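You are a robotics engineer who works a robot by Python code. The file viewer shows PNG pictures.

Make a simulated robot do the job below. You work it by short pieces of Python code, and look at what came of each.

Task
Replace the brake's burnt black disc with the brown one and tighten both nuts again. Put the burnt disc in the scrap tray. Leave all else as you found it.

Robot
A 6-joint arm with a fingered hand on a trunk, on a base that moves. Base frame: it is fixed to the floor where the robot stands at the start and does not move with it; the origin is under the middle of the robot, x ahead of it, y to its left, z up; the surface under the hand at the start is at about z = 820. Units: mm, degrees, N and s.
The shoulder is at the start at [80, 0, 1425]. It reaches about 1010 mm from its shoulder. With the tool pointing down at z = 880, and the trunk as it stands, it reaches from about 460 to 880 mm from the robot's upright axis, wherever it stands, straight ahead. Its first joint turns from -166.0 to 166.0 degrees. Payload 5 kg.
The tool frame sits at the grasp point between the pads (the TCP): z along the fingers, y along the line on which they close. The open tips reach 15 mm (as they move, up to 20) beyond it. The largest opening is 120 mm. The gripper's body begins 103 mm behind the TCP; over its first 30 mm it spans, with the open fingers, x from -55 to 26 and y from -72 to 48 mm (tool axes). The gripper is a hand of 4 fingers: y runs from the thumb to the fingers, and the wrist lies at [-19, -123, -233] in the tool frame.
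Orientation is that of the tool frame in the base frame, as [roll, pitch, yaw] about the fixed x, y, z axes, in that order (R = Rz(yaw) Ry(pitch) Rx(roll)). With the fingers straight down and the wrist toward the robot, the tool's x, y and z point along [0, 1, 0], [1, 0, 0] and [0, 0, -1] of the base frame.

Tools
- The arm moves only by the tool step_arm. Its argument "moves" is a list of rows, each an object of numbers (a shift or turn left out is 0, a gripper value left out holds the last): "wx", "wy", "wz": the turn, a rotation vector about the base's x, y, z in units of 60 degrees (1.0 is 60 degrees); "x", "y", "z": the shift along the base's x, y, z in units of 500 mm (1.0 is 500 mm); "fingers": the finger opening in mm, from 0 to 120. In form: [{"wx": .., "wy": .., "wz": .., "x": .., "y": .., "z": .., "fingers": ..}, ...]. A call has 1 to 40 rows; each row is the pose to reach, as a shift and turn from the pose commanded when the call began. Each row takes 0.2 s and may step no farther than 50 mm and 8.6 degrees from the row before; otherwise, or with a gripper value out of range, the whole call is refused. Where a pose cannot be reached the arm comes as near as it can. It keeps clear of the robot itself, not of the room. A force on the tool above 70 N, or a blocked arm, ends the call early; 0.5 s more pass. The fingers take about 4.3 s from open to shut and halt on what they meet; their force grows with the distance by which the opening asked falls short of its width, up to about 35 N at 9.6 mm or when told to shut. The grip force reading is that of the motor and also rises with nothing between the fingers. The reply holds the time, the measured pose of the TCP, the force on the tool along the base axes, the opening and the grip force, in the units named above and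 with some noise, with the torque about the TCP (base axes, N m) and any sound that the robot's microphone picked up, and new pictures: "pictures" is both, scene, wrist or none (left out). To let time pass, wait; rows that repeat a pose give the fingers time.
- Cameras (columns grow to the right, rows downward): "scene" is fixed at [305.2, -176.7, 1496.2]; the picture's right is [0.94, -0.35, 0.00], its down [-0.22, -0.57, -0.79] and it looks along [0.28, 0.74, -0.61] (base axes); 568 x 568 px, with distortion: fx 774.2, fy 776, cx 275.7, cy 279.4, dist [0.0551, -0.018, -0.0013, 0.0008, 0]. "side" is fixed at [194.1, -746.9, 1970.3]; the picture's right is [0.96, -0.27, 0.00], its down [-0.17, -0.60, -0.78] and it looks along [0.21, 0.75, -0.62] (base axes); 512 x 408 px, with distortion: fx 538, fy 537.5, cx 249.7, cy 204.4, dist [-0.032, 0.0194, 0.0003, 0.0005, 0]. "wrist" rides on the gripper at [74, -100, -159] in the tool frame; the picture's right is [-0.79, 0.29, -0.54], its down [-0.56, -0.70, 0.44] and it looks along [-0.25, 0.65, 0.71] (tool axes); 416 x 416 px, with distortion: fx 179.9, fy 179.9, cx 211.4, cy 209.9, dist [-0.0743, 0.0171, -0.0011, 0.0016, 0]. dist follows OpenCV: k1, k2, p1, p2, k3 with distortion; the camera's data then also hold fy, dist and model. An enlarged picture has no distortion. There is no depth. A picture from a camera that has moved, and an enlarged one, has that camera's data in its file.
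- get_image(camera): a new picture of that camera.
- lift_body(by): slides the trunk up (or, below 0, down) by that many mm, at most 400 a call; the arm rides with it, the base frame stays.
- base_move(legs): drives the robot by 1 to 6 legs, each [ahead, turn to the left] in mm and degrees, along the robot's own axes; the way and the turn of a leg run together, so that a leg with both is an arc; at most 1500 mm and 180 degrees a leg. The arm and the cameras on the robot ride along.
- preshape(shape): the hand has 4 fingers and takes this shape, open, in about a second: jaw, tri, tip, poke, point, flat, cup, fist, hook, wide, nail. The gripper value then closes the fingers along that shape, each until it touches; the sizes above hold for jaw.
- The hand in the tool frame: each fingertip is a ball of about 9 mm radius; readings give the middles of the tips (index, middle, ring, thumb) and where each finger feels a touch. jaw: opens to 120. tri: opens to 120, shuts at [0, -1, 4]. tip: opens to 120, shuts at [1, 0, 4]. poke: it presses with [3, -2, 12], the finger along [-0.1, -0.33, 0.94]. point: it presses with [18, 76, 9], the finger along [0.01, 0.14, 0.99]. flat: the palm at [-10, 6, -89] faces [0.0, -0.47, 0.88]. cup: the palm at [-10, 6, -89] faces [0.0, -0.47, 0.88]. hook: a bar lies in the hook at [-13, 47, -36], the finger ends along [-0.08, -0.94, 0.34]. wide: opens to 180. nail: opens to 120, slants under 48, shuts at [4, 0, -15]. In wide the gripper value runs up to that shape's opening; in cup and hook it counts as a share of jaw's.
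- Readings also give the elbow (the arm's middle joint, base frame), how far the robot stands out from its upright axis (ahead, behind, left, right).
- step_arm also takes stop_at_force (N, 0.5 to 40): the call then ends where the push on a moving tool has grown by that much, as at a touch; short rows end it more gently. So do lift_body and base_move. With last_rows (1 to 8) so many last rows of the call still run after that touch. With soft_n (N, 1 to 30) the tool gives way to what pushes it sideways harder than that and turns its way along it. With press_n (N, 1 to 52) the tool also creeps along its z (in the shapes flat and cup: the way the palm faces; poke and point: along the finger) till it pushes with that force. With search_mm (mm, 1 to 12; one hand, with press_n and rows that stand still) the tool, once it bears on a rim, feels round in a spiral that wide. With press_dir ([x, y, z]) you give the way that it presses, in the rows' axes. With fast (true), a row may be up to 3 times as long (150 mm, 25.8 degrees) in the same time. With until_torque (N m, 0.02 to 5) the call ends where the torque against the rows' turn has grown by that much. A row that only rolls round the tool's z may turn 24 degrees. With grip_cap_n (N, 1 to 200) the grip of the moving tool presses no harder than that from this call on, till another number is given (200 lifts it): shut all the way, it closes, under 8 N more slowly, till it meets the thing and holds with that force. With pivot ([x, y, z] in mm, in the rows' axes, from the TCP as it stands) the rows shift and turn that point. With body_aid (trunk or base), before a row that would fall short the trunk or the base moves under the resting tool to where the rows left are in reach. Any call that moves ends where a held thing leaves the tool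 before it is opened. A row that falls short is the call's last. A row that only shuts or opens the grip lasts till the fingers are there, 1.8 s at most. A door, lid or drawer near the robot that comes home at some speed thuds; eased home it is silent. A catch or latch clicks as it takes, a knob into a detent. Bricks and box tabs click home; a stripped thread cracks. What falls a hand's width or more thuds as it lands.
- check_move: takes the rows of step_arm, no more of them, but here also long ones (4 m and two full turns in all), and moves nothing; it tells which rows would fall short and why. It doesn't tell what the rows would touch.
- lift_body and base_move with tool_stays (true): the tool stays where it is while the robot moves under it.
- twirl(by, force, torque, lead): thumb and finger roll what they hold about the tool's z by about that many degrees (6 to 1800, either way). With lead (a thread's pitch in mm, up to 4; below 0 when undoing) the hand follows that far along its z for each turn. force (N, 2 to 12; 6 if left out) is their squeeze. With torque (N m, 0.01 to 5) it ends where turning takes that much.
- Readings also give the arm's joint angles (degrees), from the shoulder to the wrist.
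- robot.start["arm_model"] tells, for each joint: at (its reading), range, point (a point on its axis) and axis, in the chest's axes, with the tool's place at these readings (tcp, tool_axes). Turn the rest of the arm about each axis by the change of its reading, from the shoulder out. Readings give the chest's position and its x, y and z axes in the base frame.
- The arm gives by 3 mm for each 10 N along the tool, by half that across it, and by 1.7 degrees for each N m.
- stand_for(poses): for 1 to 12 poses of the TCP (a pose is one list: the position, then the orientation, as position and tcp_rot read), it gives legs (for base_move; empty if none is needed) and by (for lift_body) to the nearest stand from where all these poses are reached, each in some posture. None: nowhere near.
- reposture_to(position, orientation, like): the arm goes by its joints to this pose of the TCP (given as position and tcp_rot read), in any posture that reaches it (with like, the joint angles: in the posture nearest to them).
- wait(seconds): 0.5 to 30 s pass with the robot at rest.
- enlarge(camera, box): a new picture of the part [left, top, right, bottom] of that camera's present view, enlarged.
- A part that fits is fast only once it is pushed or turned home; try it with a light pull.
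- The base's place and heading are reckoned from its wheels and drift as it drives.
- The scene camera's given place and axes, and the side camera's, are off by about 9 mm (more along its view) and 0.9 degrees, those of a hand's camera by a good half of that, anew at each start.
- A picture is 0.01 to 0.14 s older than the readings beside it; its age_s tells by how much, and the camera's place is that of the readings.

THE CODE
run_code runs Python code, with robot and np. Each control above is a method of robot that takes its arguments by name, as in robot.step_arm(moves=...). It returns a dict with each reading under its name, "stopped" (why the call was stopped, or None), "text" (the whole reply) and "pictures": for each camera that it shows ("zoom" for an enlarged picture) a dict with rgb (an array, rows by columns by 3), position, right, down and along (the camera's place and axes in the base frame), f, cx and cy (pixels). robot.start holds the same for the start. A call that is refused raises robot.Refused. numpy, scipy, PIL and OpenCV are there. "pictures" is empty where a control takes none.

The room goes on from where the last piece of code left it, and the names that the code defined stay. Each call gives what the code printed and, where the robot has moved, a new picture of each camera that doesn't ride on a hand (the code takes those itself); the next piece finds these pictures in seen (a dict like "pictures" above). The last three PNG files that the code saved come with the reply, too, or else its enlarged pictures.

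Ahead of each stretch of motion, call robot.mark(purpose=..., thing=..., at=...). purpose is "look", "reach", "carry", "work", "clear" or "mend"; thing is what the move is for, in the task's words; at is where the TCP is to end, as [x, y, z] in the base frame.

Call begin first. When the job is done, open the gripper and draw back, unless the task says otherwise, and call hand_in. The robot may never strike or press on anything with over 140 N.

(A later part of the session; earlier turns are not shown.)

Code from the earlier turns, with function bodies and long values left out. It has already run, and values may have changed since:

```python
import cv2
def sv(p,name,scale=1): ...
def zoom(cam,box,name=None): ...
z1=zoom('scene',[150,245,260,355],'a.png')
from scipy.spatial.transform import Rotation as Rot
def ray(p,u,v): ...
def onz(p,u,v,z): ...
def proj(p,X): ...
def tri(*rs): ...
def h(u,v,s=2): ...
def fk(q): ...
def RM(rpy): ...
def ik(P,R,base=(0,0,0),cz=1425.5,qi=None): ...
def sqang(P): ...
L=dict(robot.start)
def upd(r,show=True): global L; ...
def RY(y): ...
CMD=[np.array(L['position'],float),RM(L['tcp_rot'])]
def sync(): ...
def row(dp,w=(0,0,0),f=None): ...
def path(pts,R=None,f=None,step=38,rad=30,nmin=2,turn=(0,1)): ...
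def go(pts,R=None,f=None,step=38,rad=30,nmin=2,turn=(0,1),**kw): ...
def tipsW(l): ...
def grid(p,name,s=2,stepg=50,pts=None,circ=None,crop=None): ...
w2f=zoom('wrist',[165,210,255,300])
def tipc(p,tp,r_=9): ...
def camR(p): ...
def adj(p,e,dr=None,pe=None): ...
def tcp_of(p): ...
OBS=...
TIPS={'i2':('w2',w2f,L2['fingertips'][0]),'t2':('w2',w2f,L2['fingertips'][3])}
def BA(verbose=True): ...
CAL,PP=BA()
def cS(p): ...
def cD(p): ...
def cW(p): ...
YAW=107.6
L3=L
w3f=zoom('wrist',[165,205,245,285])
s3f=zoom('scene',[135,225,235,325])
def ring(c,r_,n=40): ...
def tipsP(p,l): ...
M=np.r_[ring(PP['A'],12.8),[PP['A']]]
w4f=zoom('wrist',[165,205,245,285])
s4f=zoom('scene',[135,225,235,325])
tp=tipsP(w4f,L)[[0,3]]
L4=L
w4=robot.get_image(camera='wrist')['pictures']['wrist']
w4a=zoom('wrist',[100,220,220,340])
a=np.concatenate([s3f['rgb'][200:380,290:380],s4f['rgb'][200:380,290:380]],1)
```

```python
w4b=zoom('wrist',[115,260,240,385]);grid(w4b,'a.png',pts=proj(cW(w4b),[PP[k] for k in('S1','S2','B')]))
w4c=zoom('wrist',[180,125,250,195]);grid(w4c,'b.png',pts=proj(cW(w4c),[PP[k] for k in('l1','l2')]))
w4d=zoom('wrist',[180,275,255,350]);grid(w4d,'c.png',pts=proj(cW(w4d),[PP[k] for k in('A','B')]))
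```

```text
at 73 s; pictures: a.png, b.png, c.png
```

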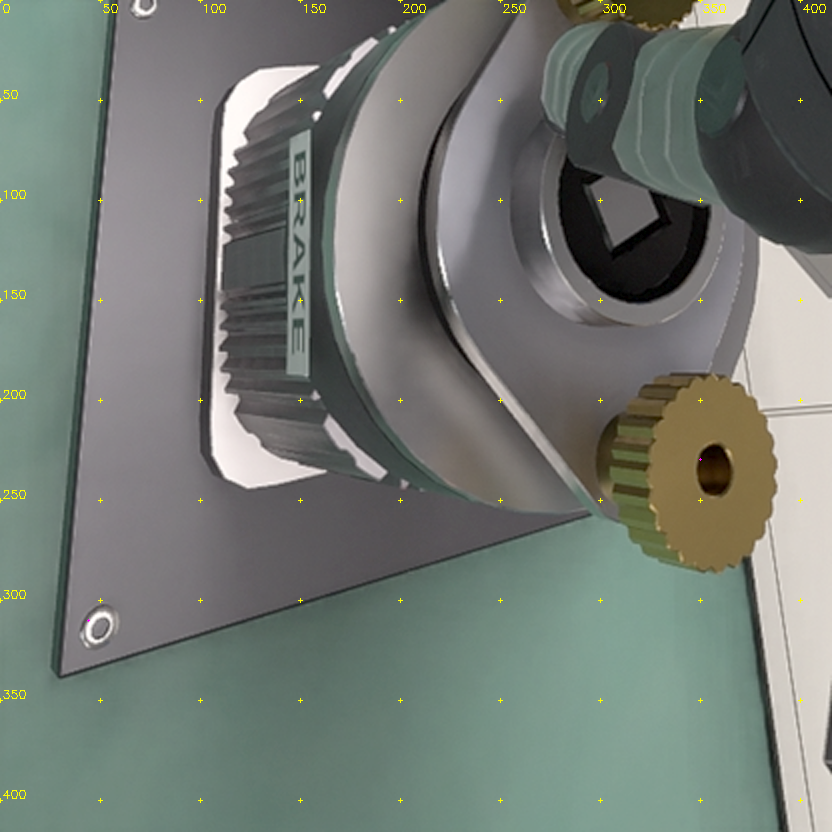

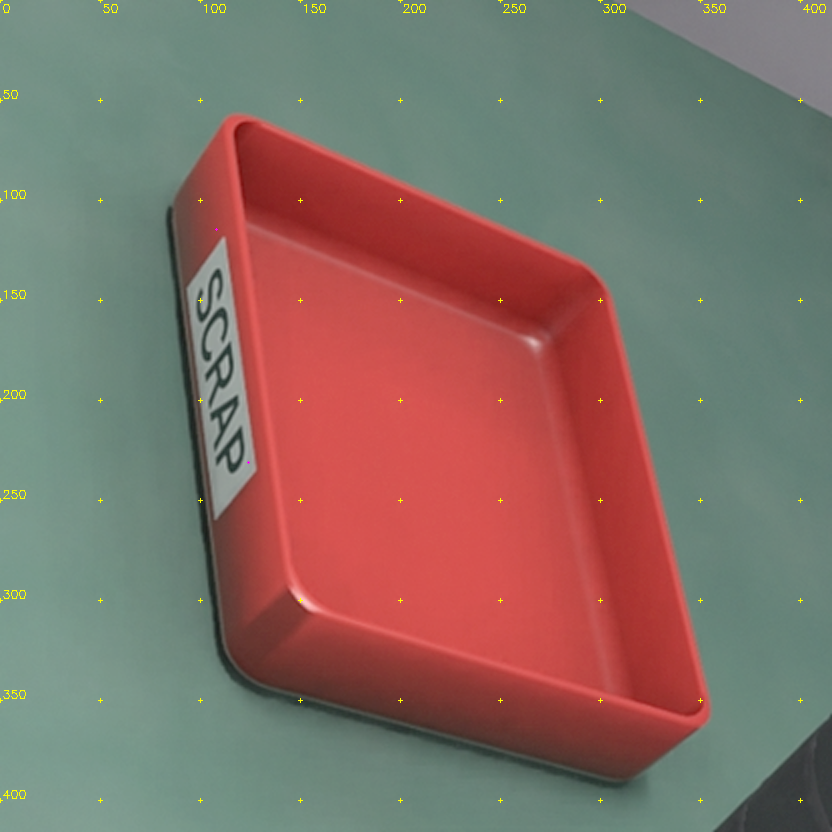

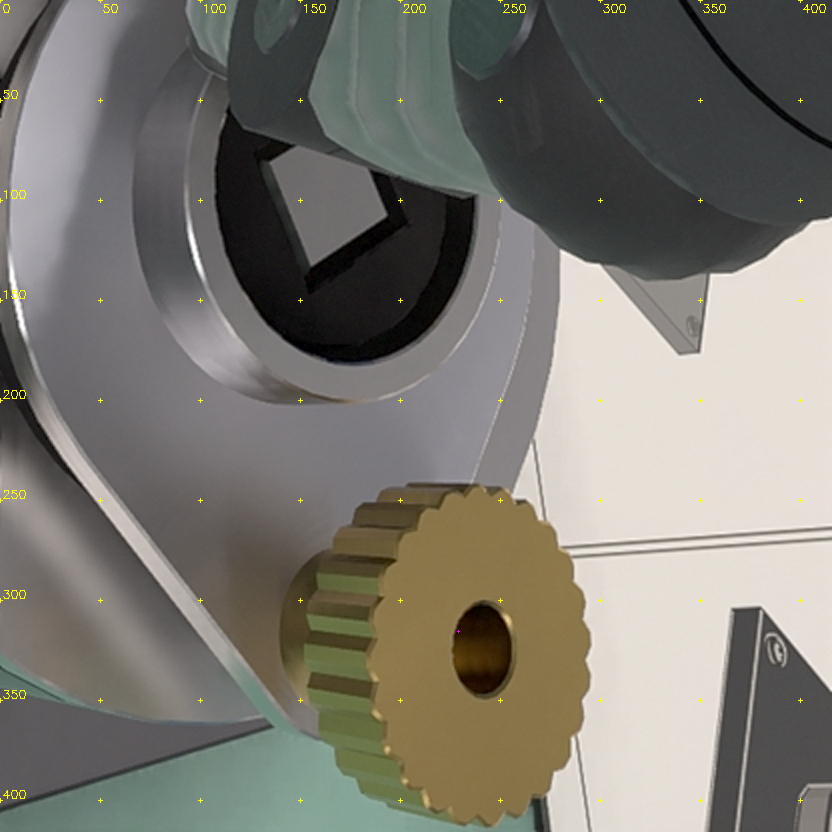

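```python
OBS+=[('w4',w4d,'B',(242,324.5)),('w4',w4b,'S2',(49,312.8)),('w4',w4a,'S1',(119,132.5)),('w4',w4c,'l1',(111.5,118)),('w4',w4c,'l2',(127.5,235)),
('w3',w3f,'A',(256.5,235.5)),('w3',w3f,'S4',(51,160.5)),('w3',w3f,'i3',(275,149)),('w3',w3f,'t3',(203,362)),('s',s3f,'i3',(390,222)),('s',s3f,'t3',(154,322)),
('w4',w4f,'i4',(270,160)),('s',s4f,'t4',(278,328)),('w4',w4f,'t4',(204,345))]
TIPS.update(i3=('w3',w3f,L3['fingertips'][0]),t3=('w3',w3f,L3['fingertips'][3]),i4=('w4',w4f,L4['fingertips'][0]),t4=('w4',w4f,L4['fingertips'][3]))
CAL,PP=BA();print(PP['A'],PP['B'])
CMD[0],CMD[1]=tcp_of(w4f)
print(Rot.from_matrix(CMD[1]).as_euler('xyz',degrees=True))
robot.mark(purpose='work',thing='far nut',at=[443.4,522.9,971])
go([[443.4,522.9,966.3]],RY(95),step=20)
p=robot.get_image(camera='wrist')['pictures']['wrist'];print(tcp_of(p)[0])
r=upd(robot.twirl(by=-1080,force=8,lead=-1.5))
def look(M=None,sbox=[135,225,235,325],wbox=[165,205,245,285]):
    global wf,sf,TC,RC
    wf=zoom('wrist',wbox);TC,RC=tcp_of(wf);print('tcp',TC,Rot.from_matrix(RC).as_euler('xyz',degrees=True))
    sf=zoom('scene',sbox)
    tp=tipsP(wf,L)[[0,3]]
    grid(wf,'a.png',circ=tipc(cW(wf),tp),pts=None if M is None else proj(cW(wf),M))
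    grid(sf,'b.png',s=1.6,circ=tipc(cS(sf),tp),pts=None if M is None else proj(cS(sf),M))
    return wf,sf
w5,s5=look(M)
```

```text
s A [-0.    0.11]; s A [-0.2  -0.82]; s B [0.29 0.23]; s S1 [0.46 0.05]; s S2 [-0.02 -0.19]; s S3 [0.02 0.18]; s l1 [-0.02 -0.02]; s l2 [-0.03  0.21]; s bt [0.25 0.16]; s i2 [0.44 2.84]; s t2 [-6.66  0.34]; d A [ 0.06 -0.06]; d B [-0.09 -0.07]; d S1 [-0.19 -0.35]; d S2 [0.23 0.14]; d S3 [0.1  0.26]; d bt [-0.97  0.39]; w0 A [0.31 0.12]; w0 S1 [ 0.2  -0.58]; w0 S4 [-0.48  0.36]; w0 l1 [ 0.07 -0.05]; w0 l2 [-0.1  0.1]; w0 bt [ 0.69 -0.2 ]; w1 A [-0.18  0.1 ]; w1 S1 [-0.08 -0.28]; w1 S2 [0.31 0.3 ]; w1 S4 [-0.27 -0.06]; w1 bt [-0.35 -0.33]; w1 l1 [ 0.07 -0.55]; w1 l2 [0.3  0.27]; w2 A [0.06 0.  ]; w2 S1 [ 0.1  -0.19]; w2 S2 [-0.02  0.06]; w2 S4 [-0.22  0.66]; w2 i2 [-1.94 -2.67]; w2 t2 [5.89 7.74]; w4 B [-0.43 -0.26]; w4 S2 [0.13 0.87]; w4 S1 [ 0.12 -0.24]; w4 l1 [-0.16  0.05]; w4 l2 [ 0.33 -0.21]; w3 A [0.01 0.07]; w3 S4 [ 0.08 -0.12]; w3 i3 [-1.76 -2.89]; w3 t3 [4.62 4.09]; s i3 [1.   0.56]; s t3 [-1.11 -1.36]; w4 i4 [-0.12 -0.89]; s t4 [-5.47  0.37]; w4 t4 [ 0.28 -0.53]; 
16.4483655787136
es [-1.8  -3.65 -6.48 -0.32 -0.11 -0.45]
ed [ 0.31 -0.27 -0.87  0.1  -0.1   0.08]
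ew [-2.38 -5.1  -4.45  0.17  0.19 -0.12]
dr [-6.94  5.29  0.86]
g [456.15 485.49 833.18  88.59  17.61 966.15  39.85  17.73]
l1 [427.03 862.54 846.4 ]
l2 [448.4  796.89 846.39]
bt [ 677.31  644.76 1085.02]
w0 [ 0.33 -0.38  0.16 -0.05 -0.1   0.01]
w1 [-0.33  0.4  -0.    0.03  0.03  0.01]
w2 [ 0.35 -0.21  0.1  -0.06  0.   -0.  ]
w3 [ 0.12 -0.19  0.01 -0.01 -0.04 -0.01]
w4 [-0.5   0.43 -0.38  0.03  0.04  0.02]
[444.01 523.45 966.15] [468.28 447.54 966.15]
[-179.5     0.42  168.39]
time: 76.3 | position: [444.3, 524.1, 964.9] | tcp_rot: [179.8, -0.2, 95.0] | force: [0.0, -0.2, 0.2] | torque: [-0.01, 0.01, 0.05] | opening: 29.1 | grip_force: 0.1 | shape: tip | fingertips: [[0.5, 23.9, 4.4], [-11.9, -3.7, -56.0], [-33.0, -8.0, -64.8], [-0.3, -26.5, 3.9]] | joint angles: [6.3, 5.2, 0.0, 122.1, -27.8, -99.7, 38.2] | joints allow a turn about the tool's z of: [30.0, -110.0] | chest position: [68.8, 122.1, 1426.1]
[443.57 521.44 966.88]
time: 140.4 | position: [444.5, 527.5, 968.2] | tcp_rot: [179.7, 0.8, -175.9] | force: [0.4, -0.3, -0.5] | mean force: [-0.06, 0.18, -0.36] | torque: [0.01, 0.0, 0.01] | opening: 34.8 | grip_force: 0.1 | shape: tip | fingertips: [[0.5, 25.1, 4.8], [-11.1, -4.7, -56.7], [-32.9, -9.0, -65.5], [0.9, -26.3, 3.0]] | joint angles: [30.5, 11.6, 0.0, 114.2, 33.7, -103.7, -49.2] | chest position: [69.0, 122.2, 1426.1] | fingers rolled: -391.0 | strokes: 8
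tcp [443.97 525.83 967.42] [ 179.73    0.89 -175.98]
at 140 s; pictures: scene, side, a.png, b.png
```

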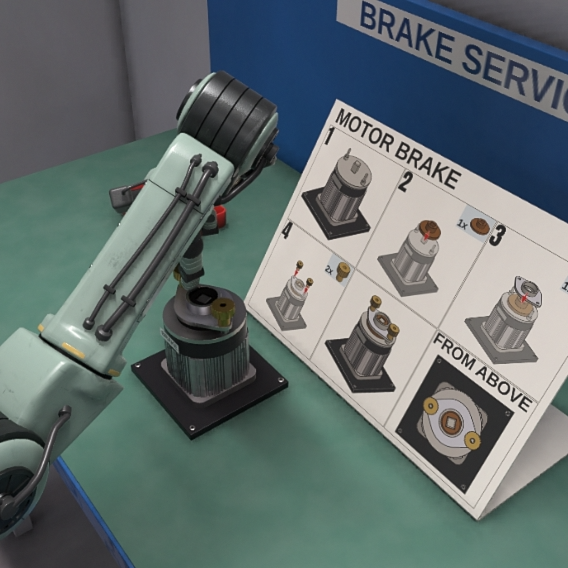

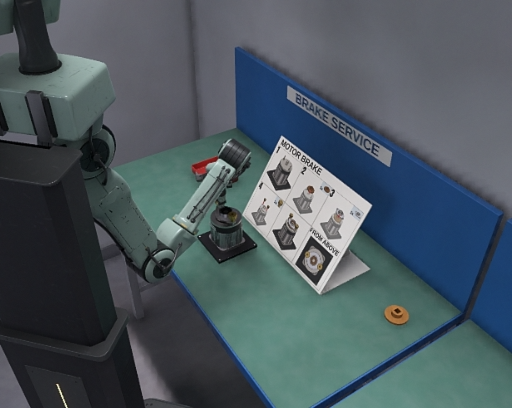

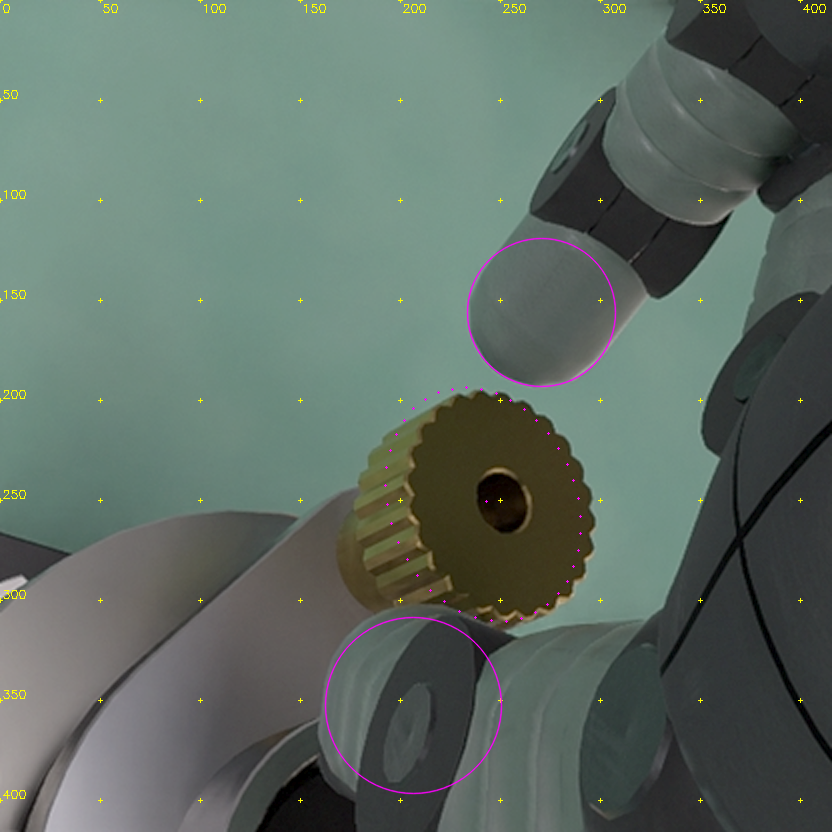

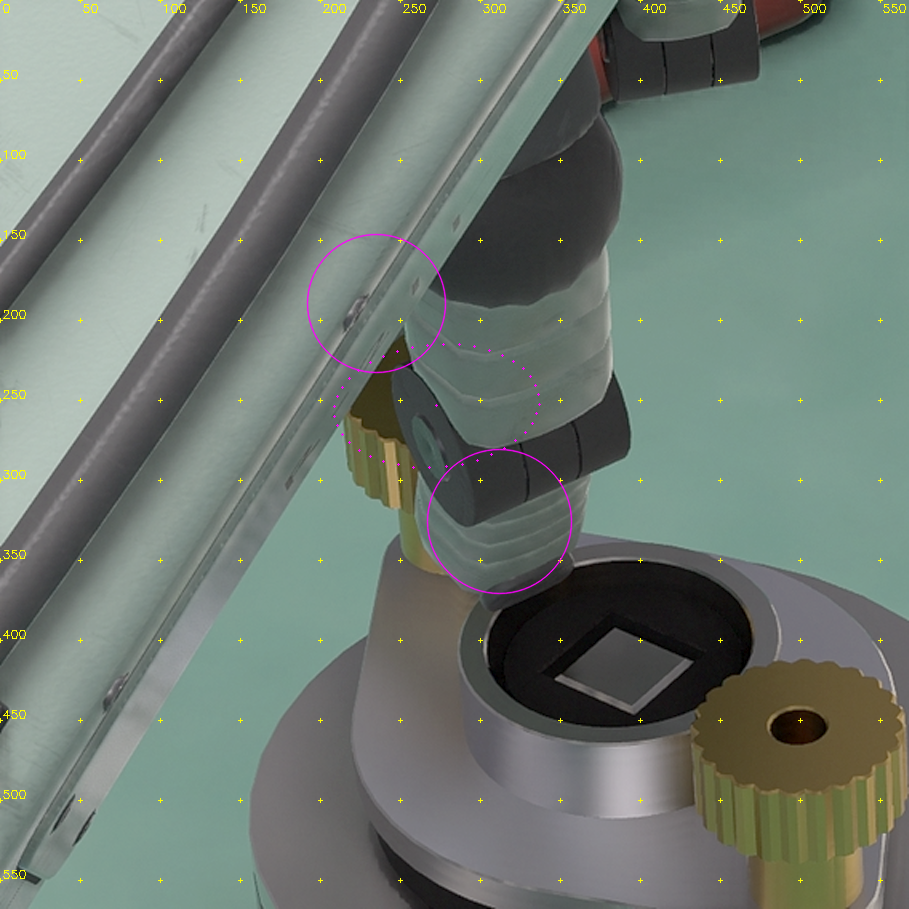

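```python
print(repr(L['stopped']));print(L['text']);print(L.keys())
C0=(PP['A']+PP['B'])/2
def zof(p,uv,xy):
    o,d=ray(p,*uv);t=((np.array(xy[:2])-o[:2])@d[:2])/(d[:2]@d[:2]);return o+t*d
c=cS(s3f)
print('boss top',zof(c,(388,401),C0),'hub top',zof(c,(389,417),C0),'shaft',zof(c,(390,419),C0))
print('shank bottom',zof(c,(285,346),PP['A']))
Mm=np.r_[ring([*C0[:2],954.5],19.8),ring([*C0[:2],942],19.8),ring([*C0[:2],950],15),ring([*C0[:2],929],52),ring([*C0[:2],935],33),ring([*PP['A'][:2],942],7),ring([*PP['B'][:2],942],7),ring([*PP['B'][:2],955],12.8)]
grid(z1,'a.png',s=1.7,pts=proj(cS(z1),Mm))
a=np.concatenate([s3f['rgb'][200:380,200:290],s5['rgb'][200:380,200:290]],1)
sv(a,'b.png',5)
```

```text
None
time: 140.4
position: [444.5, 527.5, 968.2]
tcp_rot: [179.7, 0.8, -175.9]
force: [0.4, -0.3, -0.5]
mean force: [-0.06, 0.18, -0.36]
torque: [0.01, 0.0, 0.01]
opening: 34.8
grip_force: 0.1
shape: tip
fingertips: [[0.5, 25.1, 4.8], [-11.1, -4.7, -56.7], [-32.9, -9.0, -65.5], [0.9, -26.3, 3.0]]
joint angles: [30.5, 11.6, 0.0, 114.2, 33.7, -103.7, -49.2]
elbow: [211.1, 251.9, 1031.6]
trunk travel left (down, up): [-704.0, 136.0]
robot x, y, heading: [68.7, 121.1, 60.8]
stands out: [600.0, 296.0, 338.0, 338.0]
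chest position: [69.0, 122.2, 1426.1]
chest axes: [[0.4861, 0.8739, 0.0], [-0.8739, 0.4861, 0.0001], [0.0001, 0.0, 1.0]]
fingers rolled: -391.0
strokes: 8
dict_keys(['stopped', 'text', 'time', 'position', 'tcp_rot', 'force', 'mean force', 'torque', 'opening', 'grip_force', 'shape', 'fingertips', 'joint angles', 'elbow', 'trunk travel left (down, up)', 'robot x, y, heading', 'stands out', 'chest position', 'chest axes', 'fingers rolled', 'strokes', 'pictures'])
boss top [456.1  485.5  952.94] hub top [456.08 485.51 948.86] shaft [456.25 485.47 948.33]
shank bottom [444.02 523.45 941.42]
at 140 s; pictures: a.png, b.png
```

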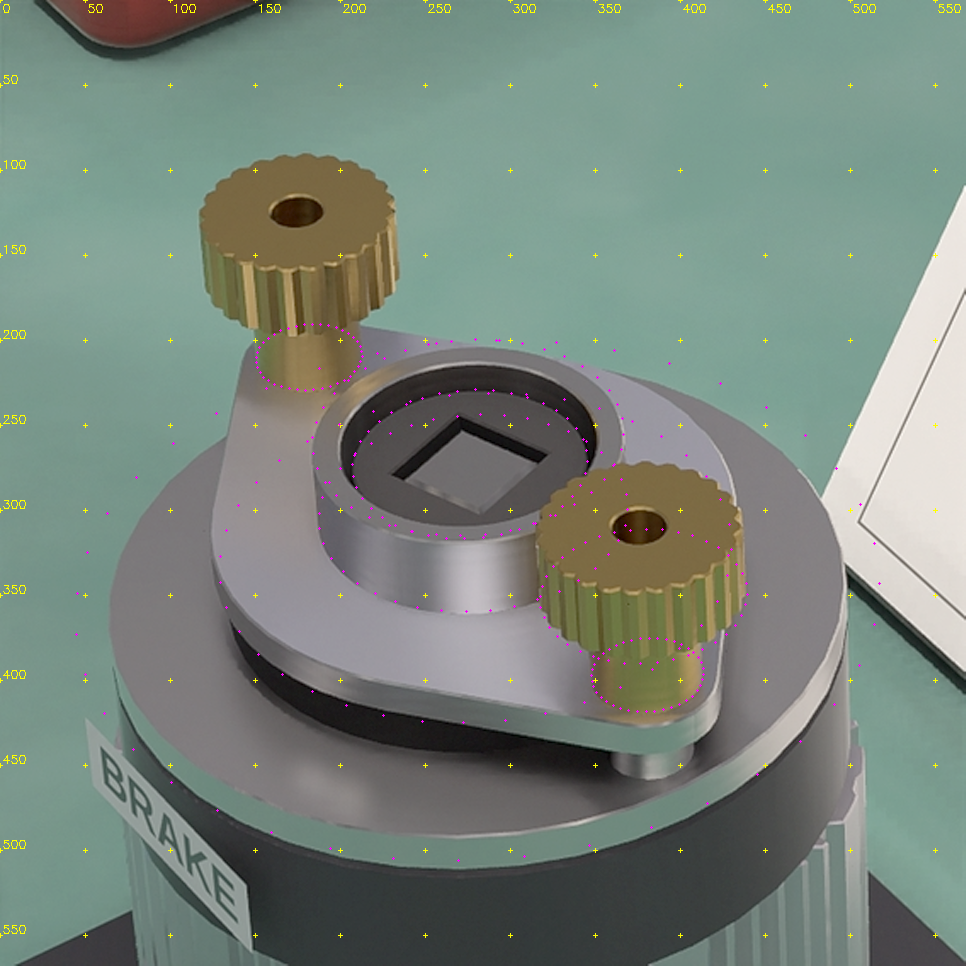

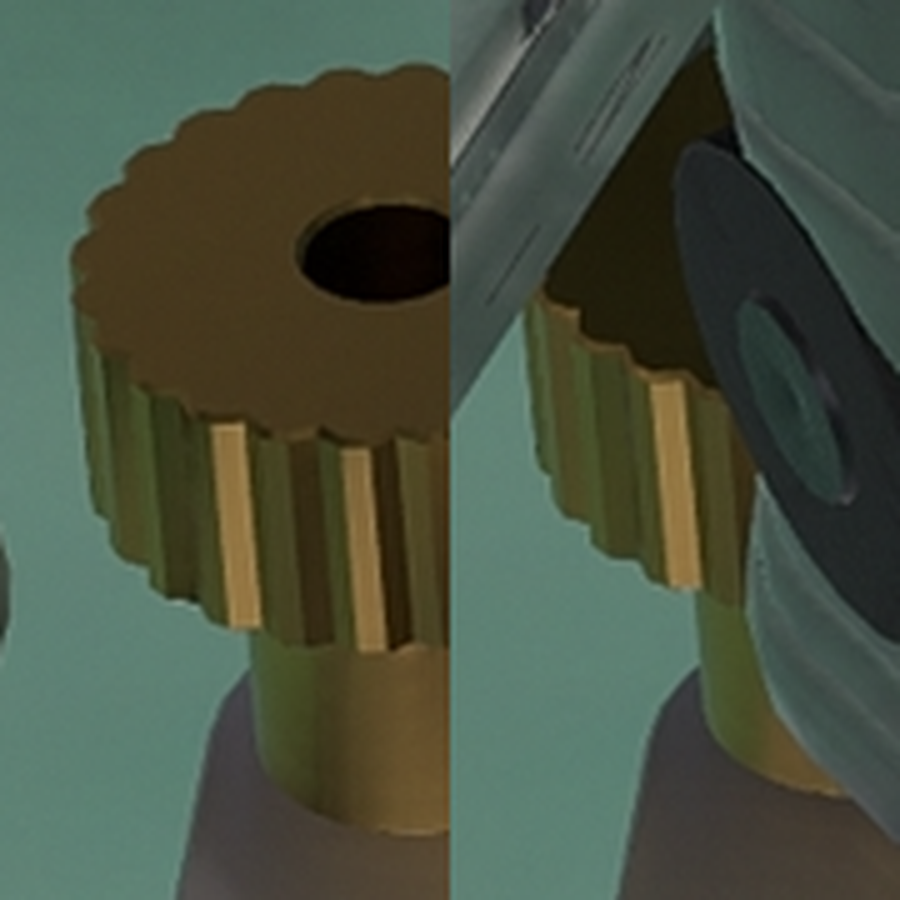

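```python
print(onz(cW(w5),251.5,250,968.3),TC)
CMD[0],CMD[1]=TC-[0,0.8,0],RC
robot.mark(purpose='work',thing='far nut',at=[444,523.4,969])
go([[444,524,969],[444.0,523.4,969]],RY(74),f=34,step=20,turn=(0.05,1))
M=np.r_[ring(PP['A'],12.8),[PP['A']]]
w6,s6=look(M)
```

```text
[443.95 522.78 968.3 ] [443.97 525.83 967.42]
time: 144.7 | position: [443.3, 525.8, 970.3] | tcp_rot: [179.9, -0.1, 73.8] | force: [0.8, -0.2, -0.6] | torque: [0.03, 0.01, -0.01] | opening: 36.0 | grip_force: 0.1 | shape: tip | fingertips: [[-0.2, 25.6, 5.3], [-10.9, -4.3, -55.8], [-32.9, -8.7, -65.4], [0.0, -26.8, 2.9]] | joint angles: [2.2, 10.4, 0.0, 116.0, -38.4, -110.3, 55.9] | joints allow a turn about the tool's z of: [10.0, -130.0] | chest position: [69.1, 122.2, 1426.1]
tcp [443.33 523.28 969.9 ] [179.99   0.22  73.91]
at 145 s; pictures: scene, side, a.png, b.png
```

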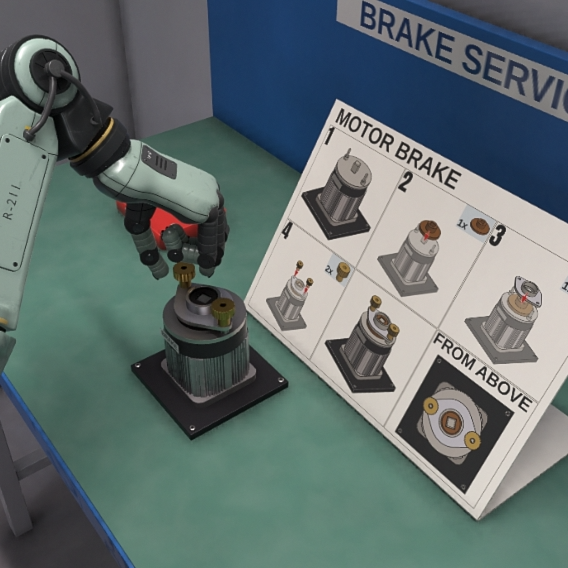

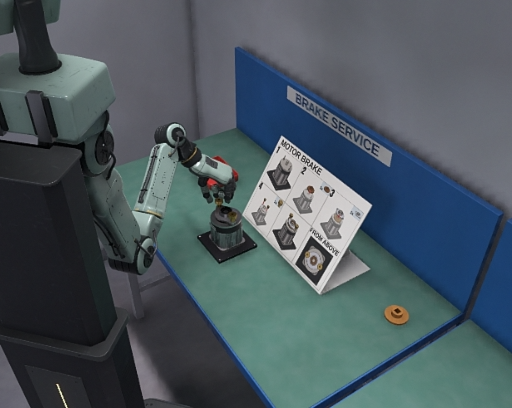

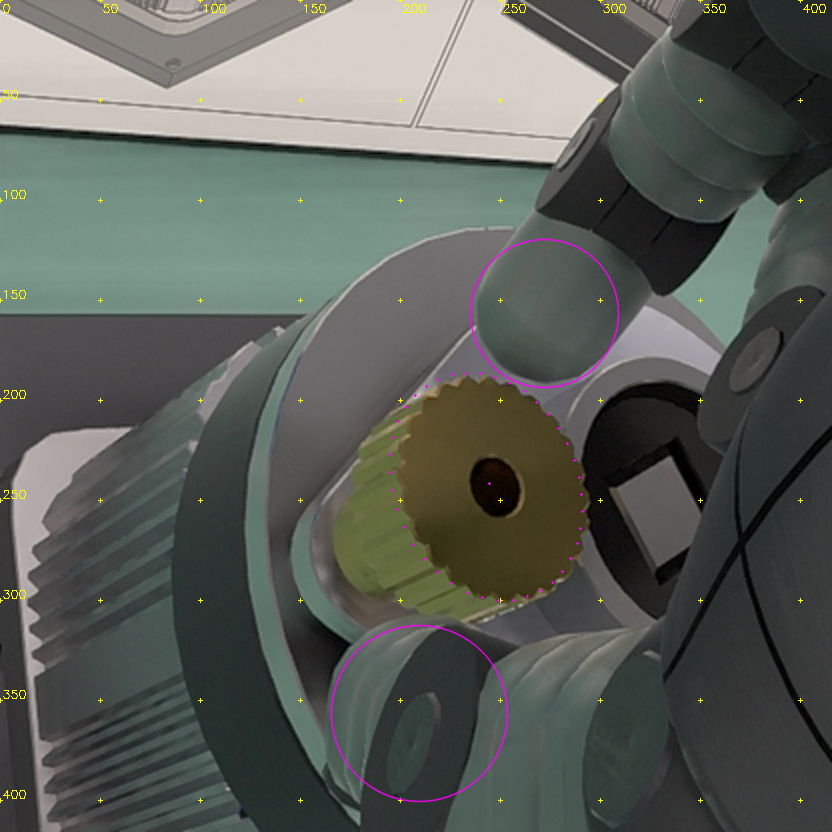

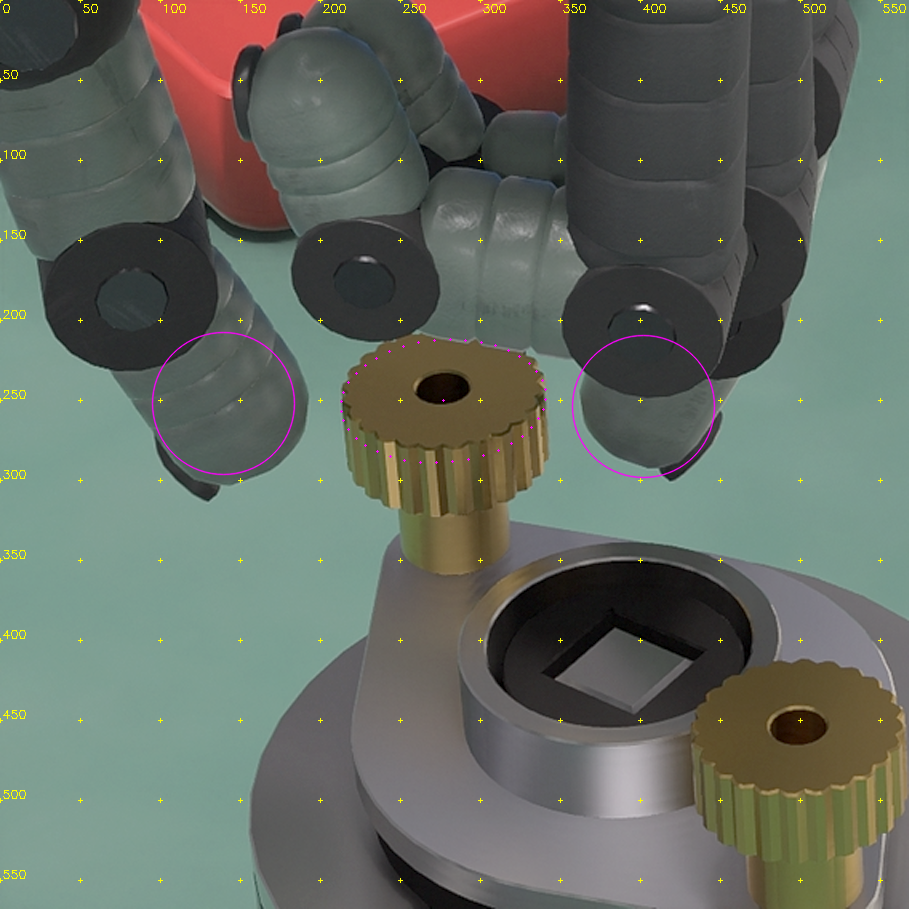

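```python
def holec(p,guess,rad=45):
    im=cv2.GaussianBlur(p['rgb'],(0,0),1.2).astype(float)
    u,v=int(guess[0]),int(guess[1]);sub=im[v-rad:v+rad,u-rad:u+rad]
    g=sub[...,0]+sub[...,1]
    yy,xx=np.mgrid[-rad:rad,-rad:rad];rr=np.hypot(xx,yy)
    ref=np.median(g[(rr>24)&(rr<32)])
    m=((g<0.72*ref)&(rr<34)).astype(np.uint8)
    m=cv2.morphologyEx(m,cv2.MORPH_OPEN,np.ones((3,3),np.uint8))
    cs,_=cv2.findContours(m,cv2.RETR_EXTERNAL,cv2.CHAIN_APPROX_NONE)
    if not cs: return None
    c=cv2.convexHull(max(cs,key=cv2.contourArea));mm=cv2.moments(c)
    if mm['m00']<50: return None
    return np.array([mm['m10']/mm['m00']+u-rad,mm['m01']/mm['m00']+v-rad]),mm['m00']
print(holec(s6,(277,245)),holec(s3f,(277,245)),holec(w6,(250,243)))
def yawof(R): return Rot.from_matrix(R).as_euler('xyz',degrees=True)[2]%360
def turnrows(d0,d1,a0,a1,f=None,mx=14):
    n=2
    while True:
        v=np.minimum(1,np.minimum(np.arange(1,n+1)/2,np.arange(n,0,-1)/2));t=np.cumsum(v)/v.sum()
        if np.diff(np.r_[0,t]).max()*abs(a1-a0)<=mx: break
        n+=1
    return [row(np.array(d0)+(np.array(d1)-np.array(d0))*ti,(0,0,a0+(a1-a0)*ti),f) for ti in t]
def grip(f,P=None,**kw):
    d=np.zeros(3) if P is None else np.array(P)-CMD[0]
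    rows=([row(d)] if P is not None else [])+[row(d,f=f)]
    r=upd(robot.step_arm(moves=rows,**kw));CMD[0]=CMD[0]+d;return r
def turn(a,d=(0,0,0),f=None,mx=8.5,**kw):
    r=upd(robot.step_arm(moves=turnrows([0,0,0],d,0,a,f,mx),**kw))
    if r['stopped']:
        print('STOPPED',r['stopped']);CMD[1]=RY(r['tcp_rot'][2])
    else:
        CMD[0]=CMD[0]+d;CMD[1]=RM([0,0,a])@CMD[1]
    return r
robot.mark(purpose='work',thing='far nut',at=[444,523.4,968])
grip(22,[444,523.2,967.6])
turn(84,(0,0,0.3))
w7,s7=look(M)
```

```text
(array([276.72, 242.15]), 548.5) (array([276.59, 250.31]), 547.0) (array([246.82, 243.37]), 578.0)
time: 146.2 | position: [443.3, 523.4, 968.1] | tcp_rot: [179.9, 0.0, 73.7] | force: [-0.2, -1.6, 0.1] | torque: [-0.01, -0.05, -0.02] | opening: 24.6 | grip_force: 13.4 | shape: tip | fingertips: [[2.0, 19.4, 5.0], [-11.0, -4.0, -61.7], [-33.5, -8.0, -70.3], [-0.2, -20.5, 2.9]] | touch: [[3.2, 12.6, 4.6], -, -, [1.5, -12.6, 2.9]] | joint angles: [2.2, 10.2, 0.0, 116.0, -38.4, -110.2, 56.0] | joints allow a turn about the tool's z of: [10.0, -130.0] | chest position: [69.0, 122.0, 1426.0]
time: 148.9 | position: [445.1, 525.5, 968.6] | tcp_rot: [179.5, 0.2, 158.2] | force: [0.0, 1.5, 2.7] | torque: [0.04, 0.02, -0.01] | opening: 21.2 | grip_force: 3.7 | shape: tip | fingertips: [[0.6, 20.0, 5.0], [-12.0, -3.0, -68.4], [-32.9, -6.5, -75.7], [1.1, -20.9, 2.5]] | touch: [[1.0, 12.4, 4.4], -, -, [2.1, -12.5, 3.0]] | joint angles: [26.5, 5.9, 0.0, 121.8, 19.7, -94.9, -26.4] | joints allow a turn about the tool's z of: [90.0, -50.0] | chest position: [68.9, 122.2, 1426.1]
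tcp [443.99 523.74 968.74] [179.73   0.21 158.29]
at 149 s; pictures: scene, side, a.png, b.png
```

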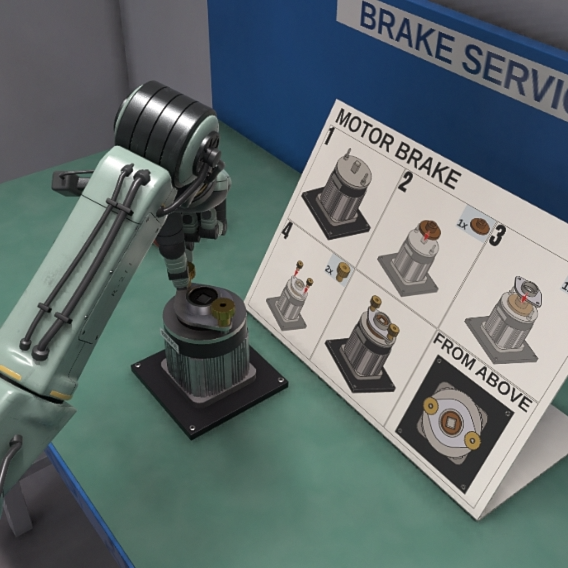

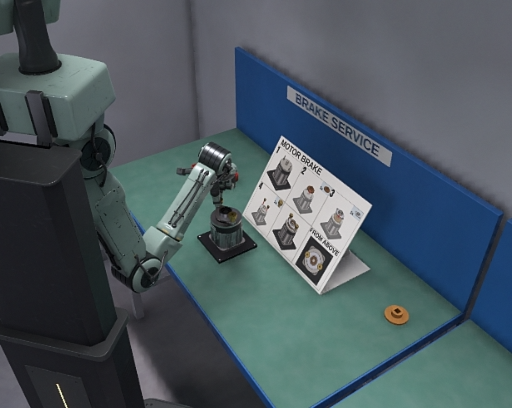

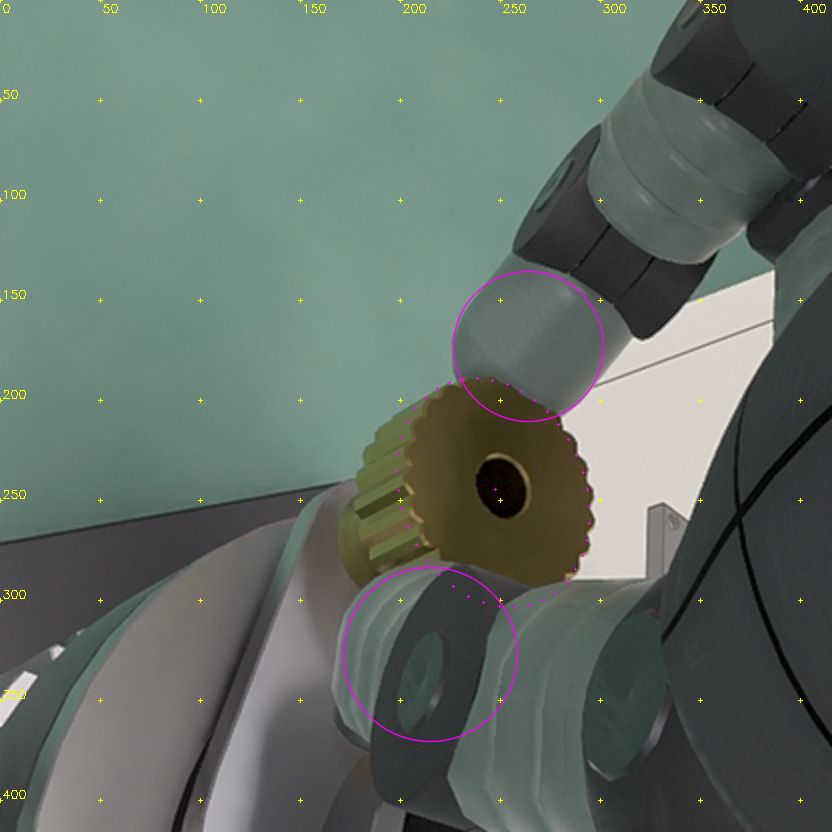

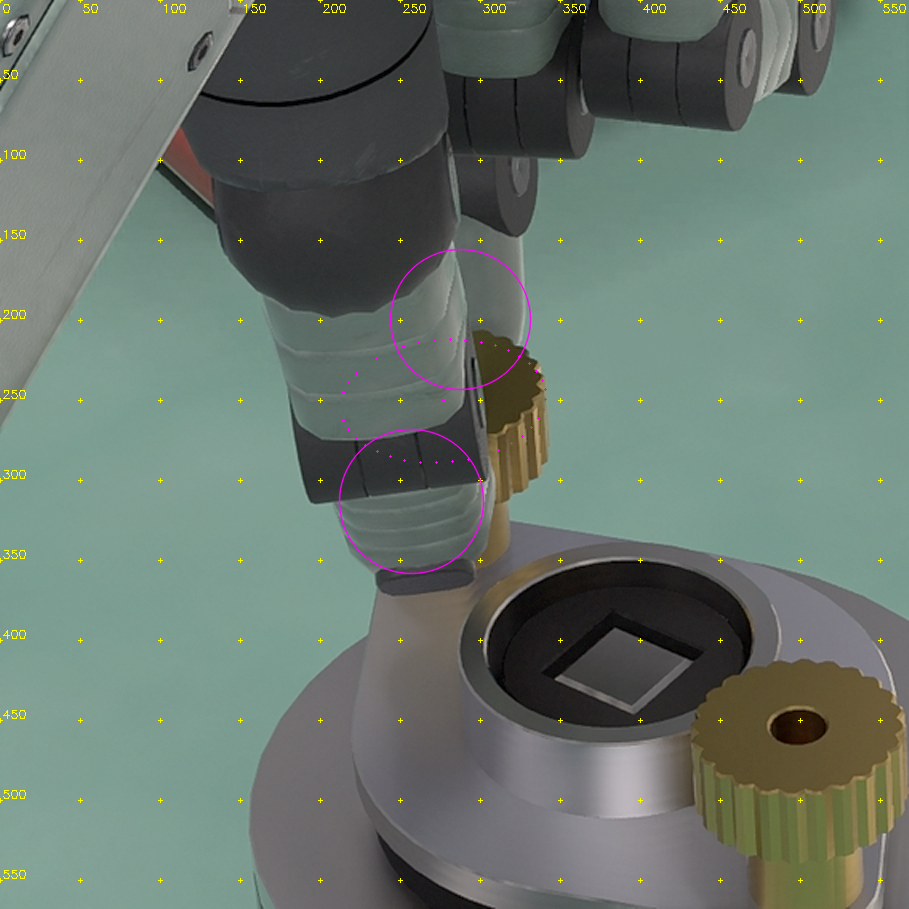

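```python
def brief(r,tag=''):
    print(tag,'t',r['time'],'z',r['position'][2],'yaw',r['tcp_rot'][2],'F',r.get('mean force',r['force']),'T',r['torque'],'op',r['opening'],'gf',r['grip_force'],r['stopped'] or '',r.get('sound',''),r.get('touch',''))
QUIET=False
_upd=upd
def upd(r,show=True):
    _upd(r,not QUIET)
    if QUIET:
        brief(r)
        ex=[k for k in r if k not in ('stopped','text','time','position','tcp_rot','force','mean force','torque','opening','grip_force','shape','fingertips','joint angles','elbow','trunk travel left (down, up)','robot x, y, heading','stands out','chest position','chest axes','pictures','touch',"joints allow a turn about the tool's z of")]
        if ex: print({k:r[k] for k in ex})
    return r
SB={'A':[135,225,235,325],'B':[170,250,270,350]}
def nutz(k,zg):
    p=zoom('scene',SB[k]);c=cS(p)
    hc=holec(p,proj(c,[*PP[k][:2],zg]))
    if hc is None: return None,p
    X=zof(c,hc[0],PP[k]);print('  nut',k,X,hc[1]);return X[2],p
def wristnut():
    p=zoom('wrist',[165,205,245,285]);hc=holec(p,(252,240));T,R_=tcp_of(p)
    print('  wrist hole',hc,'tcp',T);return p,hc,T
QUIET=True
grip(31);turn(-84,mx=12)
zA,_=nutz('A',968.5)
grip(19);wristnut()
turn(84,(0,0,2.3),mx=12)
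wristnut();
w7,s7=look(M)
```

```text
t 150.6 z 967.3 yaw 158.2 F [-0.1, 0.29, 0.26] T [0.03, -0.02, -0.01] op 33.3 gf 0.0   
 t 152.9 z 968.7 yaw 73.8 F [0.5, 0.1, 0.3] T [0.01, -0.02, 0.0] op 32.4 gf 0.1   
  nut A [444.13 523.42 968.29] 547.5
 t 154.2 z 968.2 yaw 73.9 F [0.25, -0.28, -0.13] T [-0.01, -0.02, 0.01] op 21.8 gf 14.3   [[1.1, 13.4, 4.2], None, None, [-0.4, -12.3, 3.5]]
  wrist hole (array([253.1 , 241.06]), 590.0) tcp [443.99 525.02 968.77]
 t 156.5 z 970.3 yaw 158.2 F [0.1, 0.0, 0.8] T [-0.02, 0.01, -0.01] op 21.3 gf 6.0   [[1.8, 13.1, 4.8], None, None, [0.3, -11.1, 4.4]]
  wrist hole (array([246.67, 243.87]), 561.0) tcp [443.99 524.4  970.29]
tcp [443.99 524.4  970.29] [-180.      0.07  158.08]
at 156 s; pictures: scene, side, a.png, b.png
```

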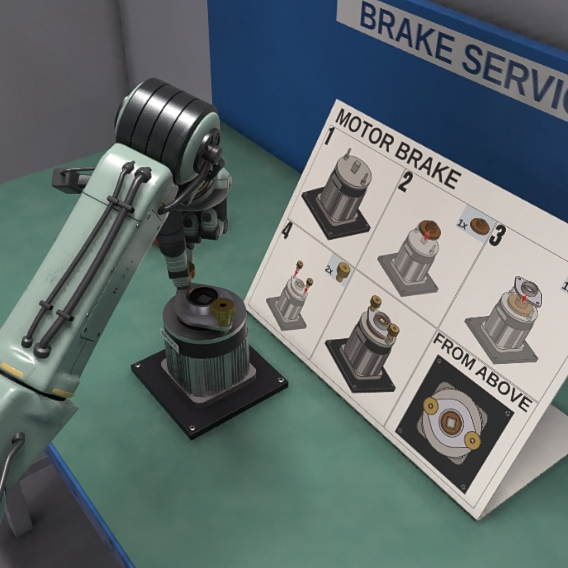

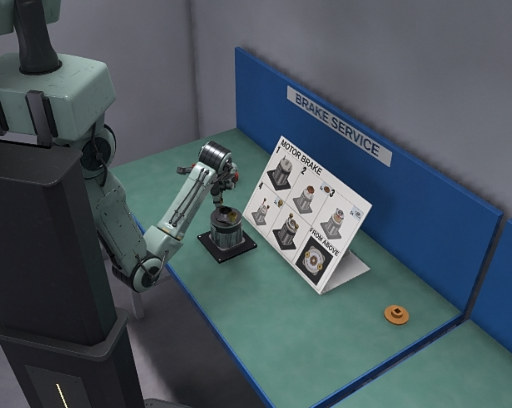

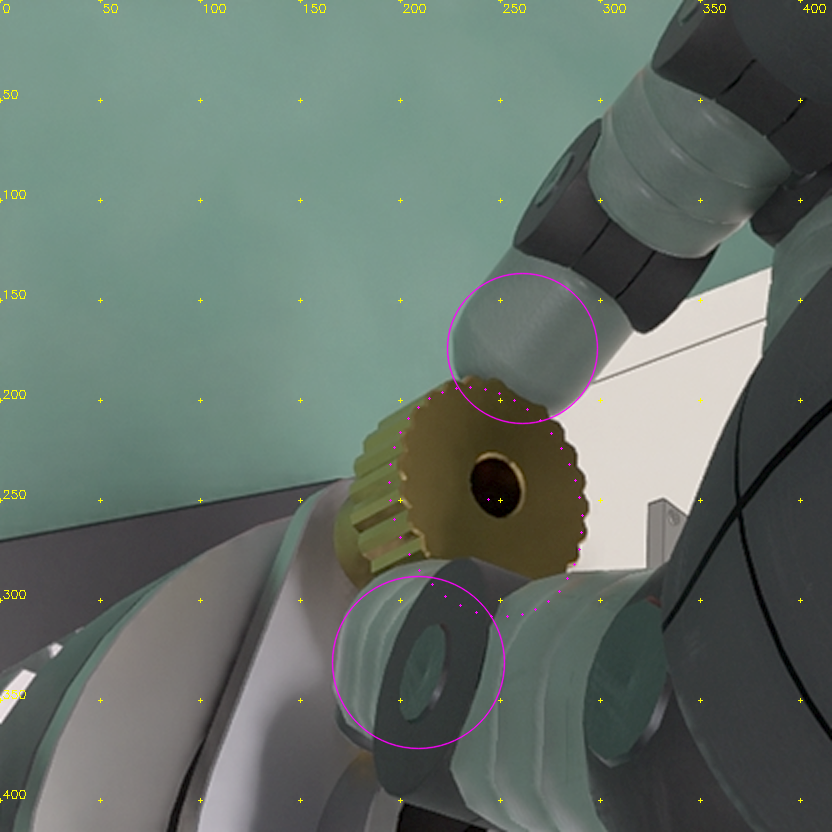

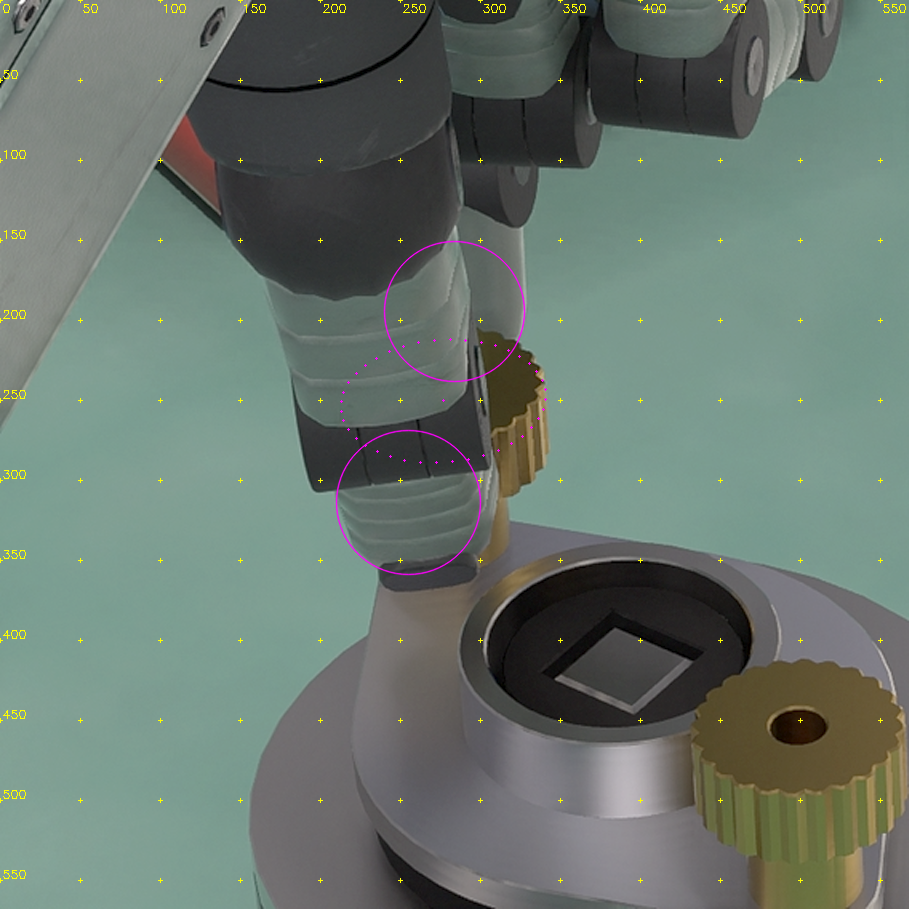

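```python
def gold(p):
    im=cv2.GaussianBlur(p['rgb'],(0,0),1.0).astype(float)+1
    return (im[...,2]/im[...,1]<0.68)&(im[...,0]/im[...,1]<1.7)&(im[...,0]/im[...,1]>0.75)
def edgev(p,cols=(322,338),rows=(150,330)):
    m=gold(p)[rows[0]:rows[1],cols[0]:cols[1]]
    vs=[np.nonzero(c)[0] for c in m.T]
    return np.mean([v.max() for v in vs if len(v)])+rows[0],np.mean([v.min() for v in vs if len(v)])+rows[0]
print([edgev(p) for p in (s3f,s4f,s6,s7)])
e0=edgev(s3f)[0]
def stroke_undo(a,pull,f=19,mx=12):
    rows=[row([0,0,0],f=f)]+turnrows([0,0,0],[0,0,a/360],0,a,None,mx)
    if pull: rows+=[row([0,0,a/360+pull],(0,0,a))]
    r=upd(robot.step_arm(moves=rows));assert not r['stopped']
    CMD[0]=CMD[0]+[0,0,a/360+pull];CMD[1]=RM([0,0,a])@CMD[1]
def swing(a,z,f=30,mx=14,xy=None):
    d=np.array([0,0,z-CMD[0][2]])
    if xy is not None: d[:2]=np.array(xy)-CMD[0][:2]
    rows=[row([0,0,0],f=f)]+turnrows([0,0,0],d,0,a,None,mx)
    r=upd(robot.step_arm(moves=rows));assert not r['stopped']
    CMD[0]=CMD[0]+d;CMD[1]=RM([0,0,a])@CMD[1]
zA=968.5
for i in range(5):
    swing(-84,zA-2.3)
    z,_=nutz('A',zA)
    if z is None or abs(z-zA)>0.8: print('odd height');break
    zA=z
    stroke_undo(84,2.5)
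    p=zoom('scene',SB['A']);ze=966.1+(e0-edgev(p)[0])/3.97
    print('  end height',round(ze,2),'rise',round(ze-zA,2))
    if ze-zA>0.9: print('free');break
    zA+=0.23
w7,s7=look(M)
```

```text
[(np.float64(309.25), np.float64(230.5)), (np.float64(277.6), np.float64(228.06666666666666)), (np.float64(301.1875), np.float64(224.75)), (np.float64(299.4375), np.float64(222.0625))]
 t 159.8 z 966.0 yaw 73.8 F [-0.3, -1.1, -0.3] T [0.04, 0.01, -0.01] op 26.5 gf 0.0   
  nut A [444.07 523.44 968.42] 546.0
 t 162.8 z 968.0 yaw 158.4 F [3.7, 1.4, -3.9] T [0.03, 0.0, -0.06] op 22.9 gf 14.9   [[1.9, 13.5, 5.1], None, None, [-0.8, -12.3, 3.1]]
  end height 968.86 rise 0.43
 t 166.1 z 967.9 yaw 73.9 F [-0.1, 1.0, 0.7] T [0.0, 0.01, -0.04] op 29.5 gf 0.1   
  nut A [444.08 523.43 968.68] 553.0
 t 169.2 z 967.7 yaw 158.1 F [1.0, -2.0, -3.7] T [0.01, 0.01, -0.04] op 22.6 gf 13.1   [[0.9, 13.5, 4.3], None, None, [-0.4, -13.1, 3.5]]
  end height 969.11 rise 0.42
 t 172.6 z 967.6 yaw 73.8 F [0.0, -0.3, 0.1] T [0.02, -0.03, 0.02] op 30.3 gf 0.0   
  nut A [444.07 523.44 968.85] 535.5
 t 175.7 z 968.4 yaw 157.9 F [1.8, -1.3, -2.4] T [0.03, 0.0, -0.03] op 23.0 gf 14.7   [[1.1, 12.9, 4.7], None, None, [-0.2, -11.9, 3.5]]
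  end height 969.3 rise 0.44
 t 179.1 z 968.7 yaw 73.8 F [0.2, -0.7, -0.5] T [0.0, -0.02, 0.02] op 30.4 gf 0.0   
  nut A [444.06 523.44 969.15] 551.0
 t 182.6 z 968.2 yaw 157.9 F [-0.1, -0.8, -1.7] T [0.04, -0.01, -0.03] op 23.2 gf 16.2   [[0.5, 11.2, 3.9], None, None, [1.6, -12.1, 3.0]]
  end height 969.58 rise 0.43
 t 186.3 z 968.4 yaw 73.8 F [0.1, -0.4, -0.1] T [-0.03, -0.02, -0.03] op 29.4 gf 0.0   
  nut A [444.11 523.43 969.38] 546.5
 t 189.4 z 968.3 yaw 158.3 F [1.2, -1.8, -3.0] T [0.01, -0.04, 0.02] op 20.9 gf 11.6   [[2.4, 11.8, 5.3], None, None, [-0.5, -11.9, 2.6]]
  end height 969.86 rise 0.48
tcp [443.77 524.18 968.6 ] [-179.91    0.28  158.41]
at 189 s; pictures: scene, side, a.png, b.png
```

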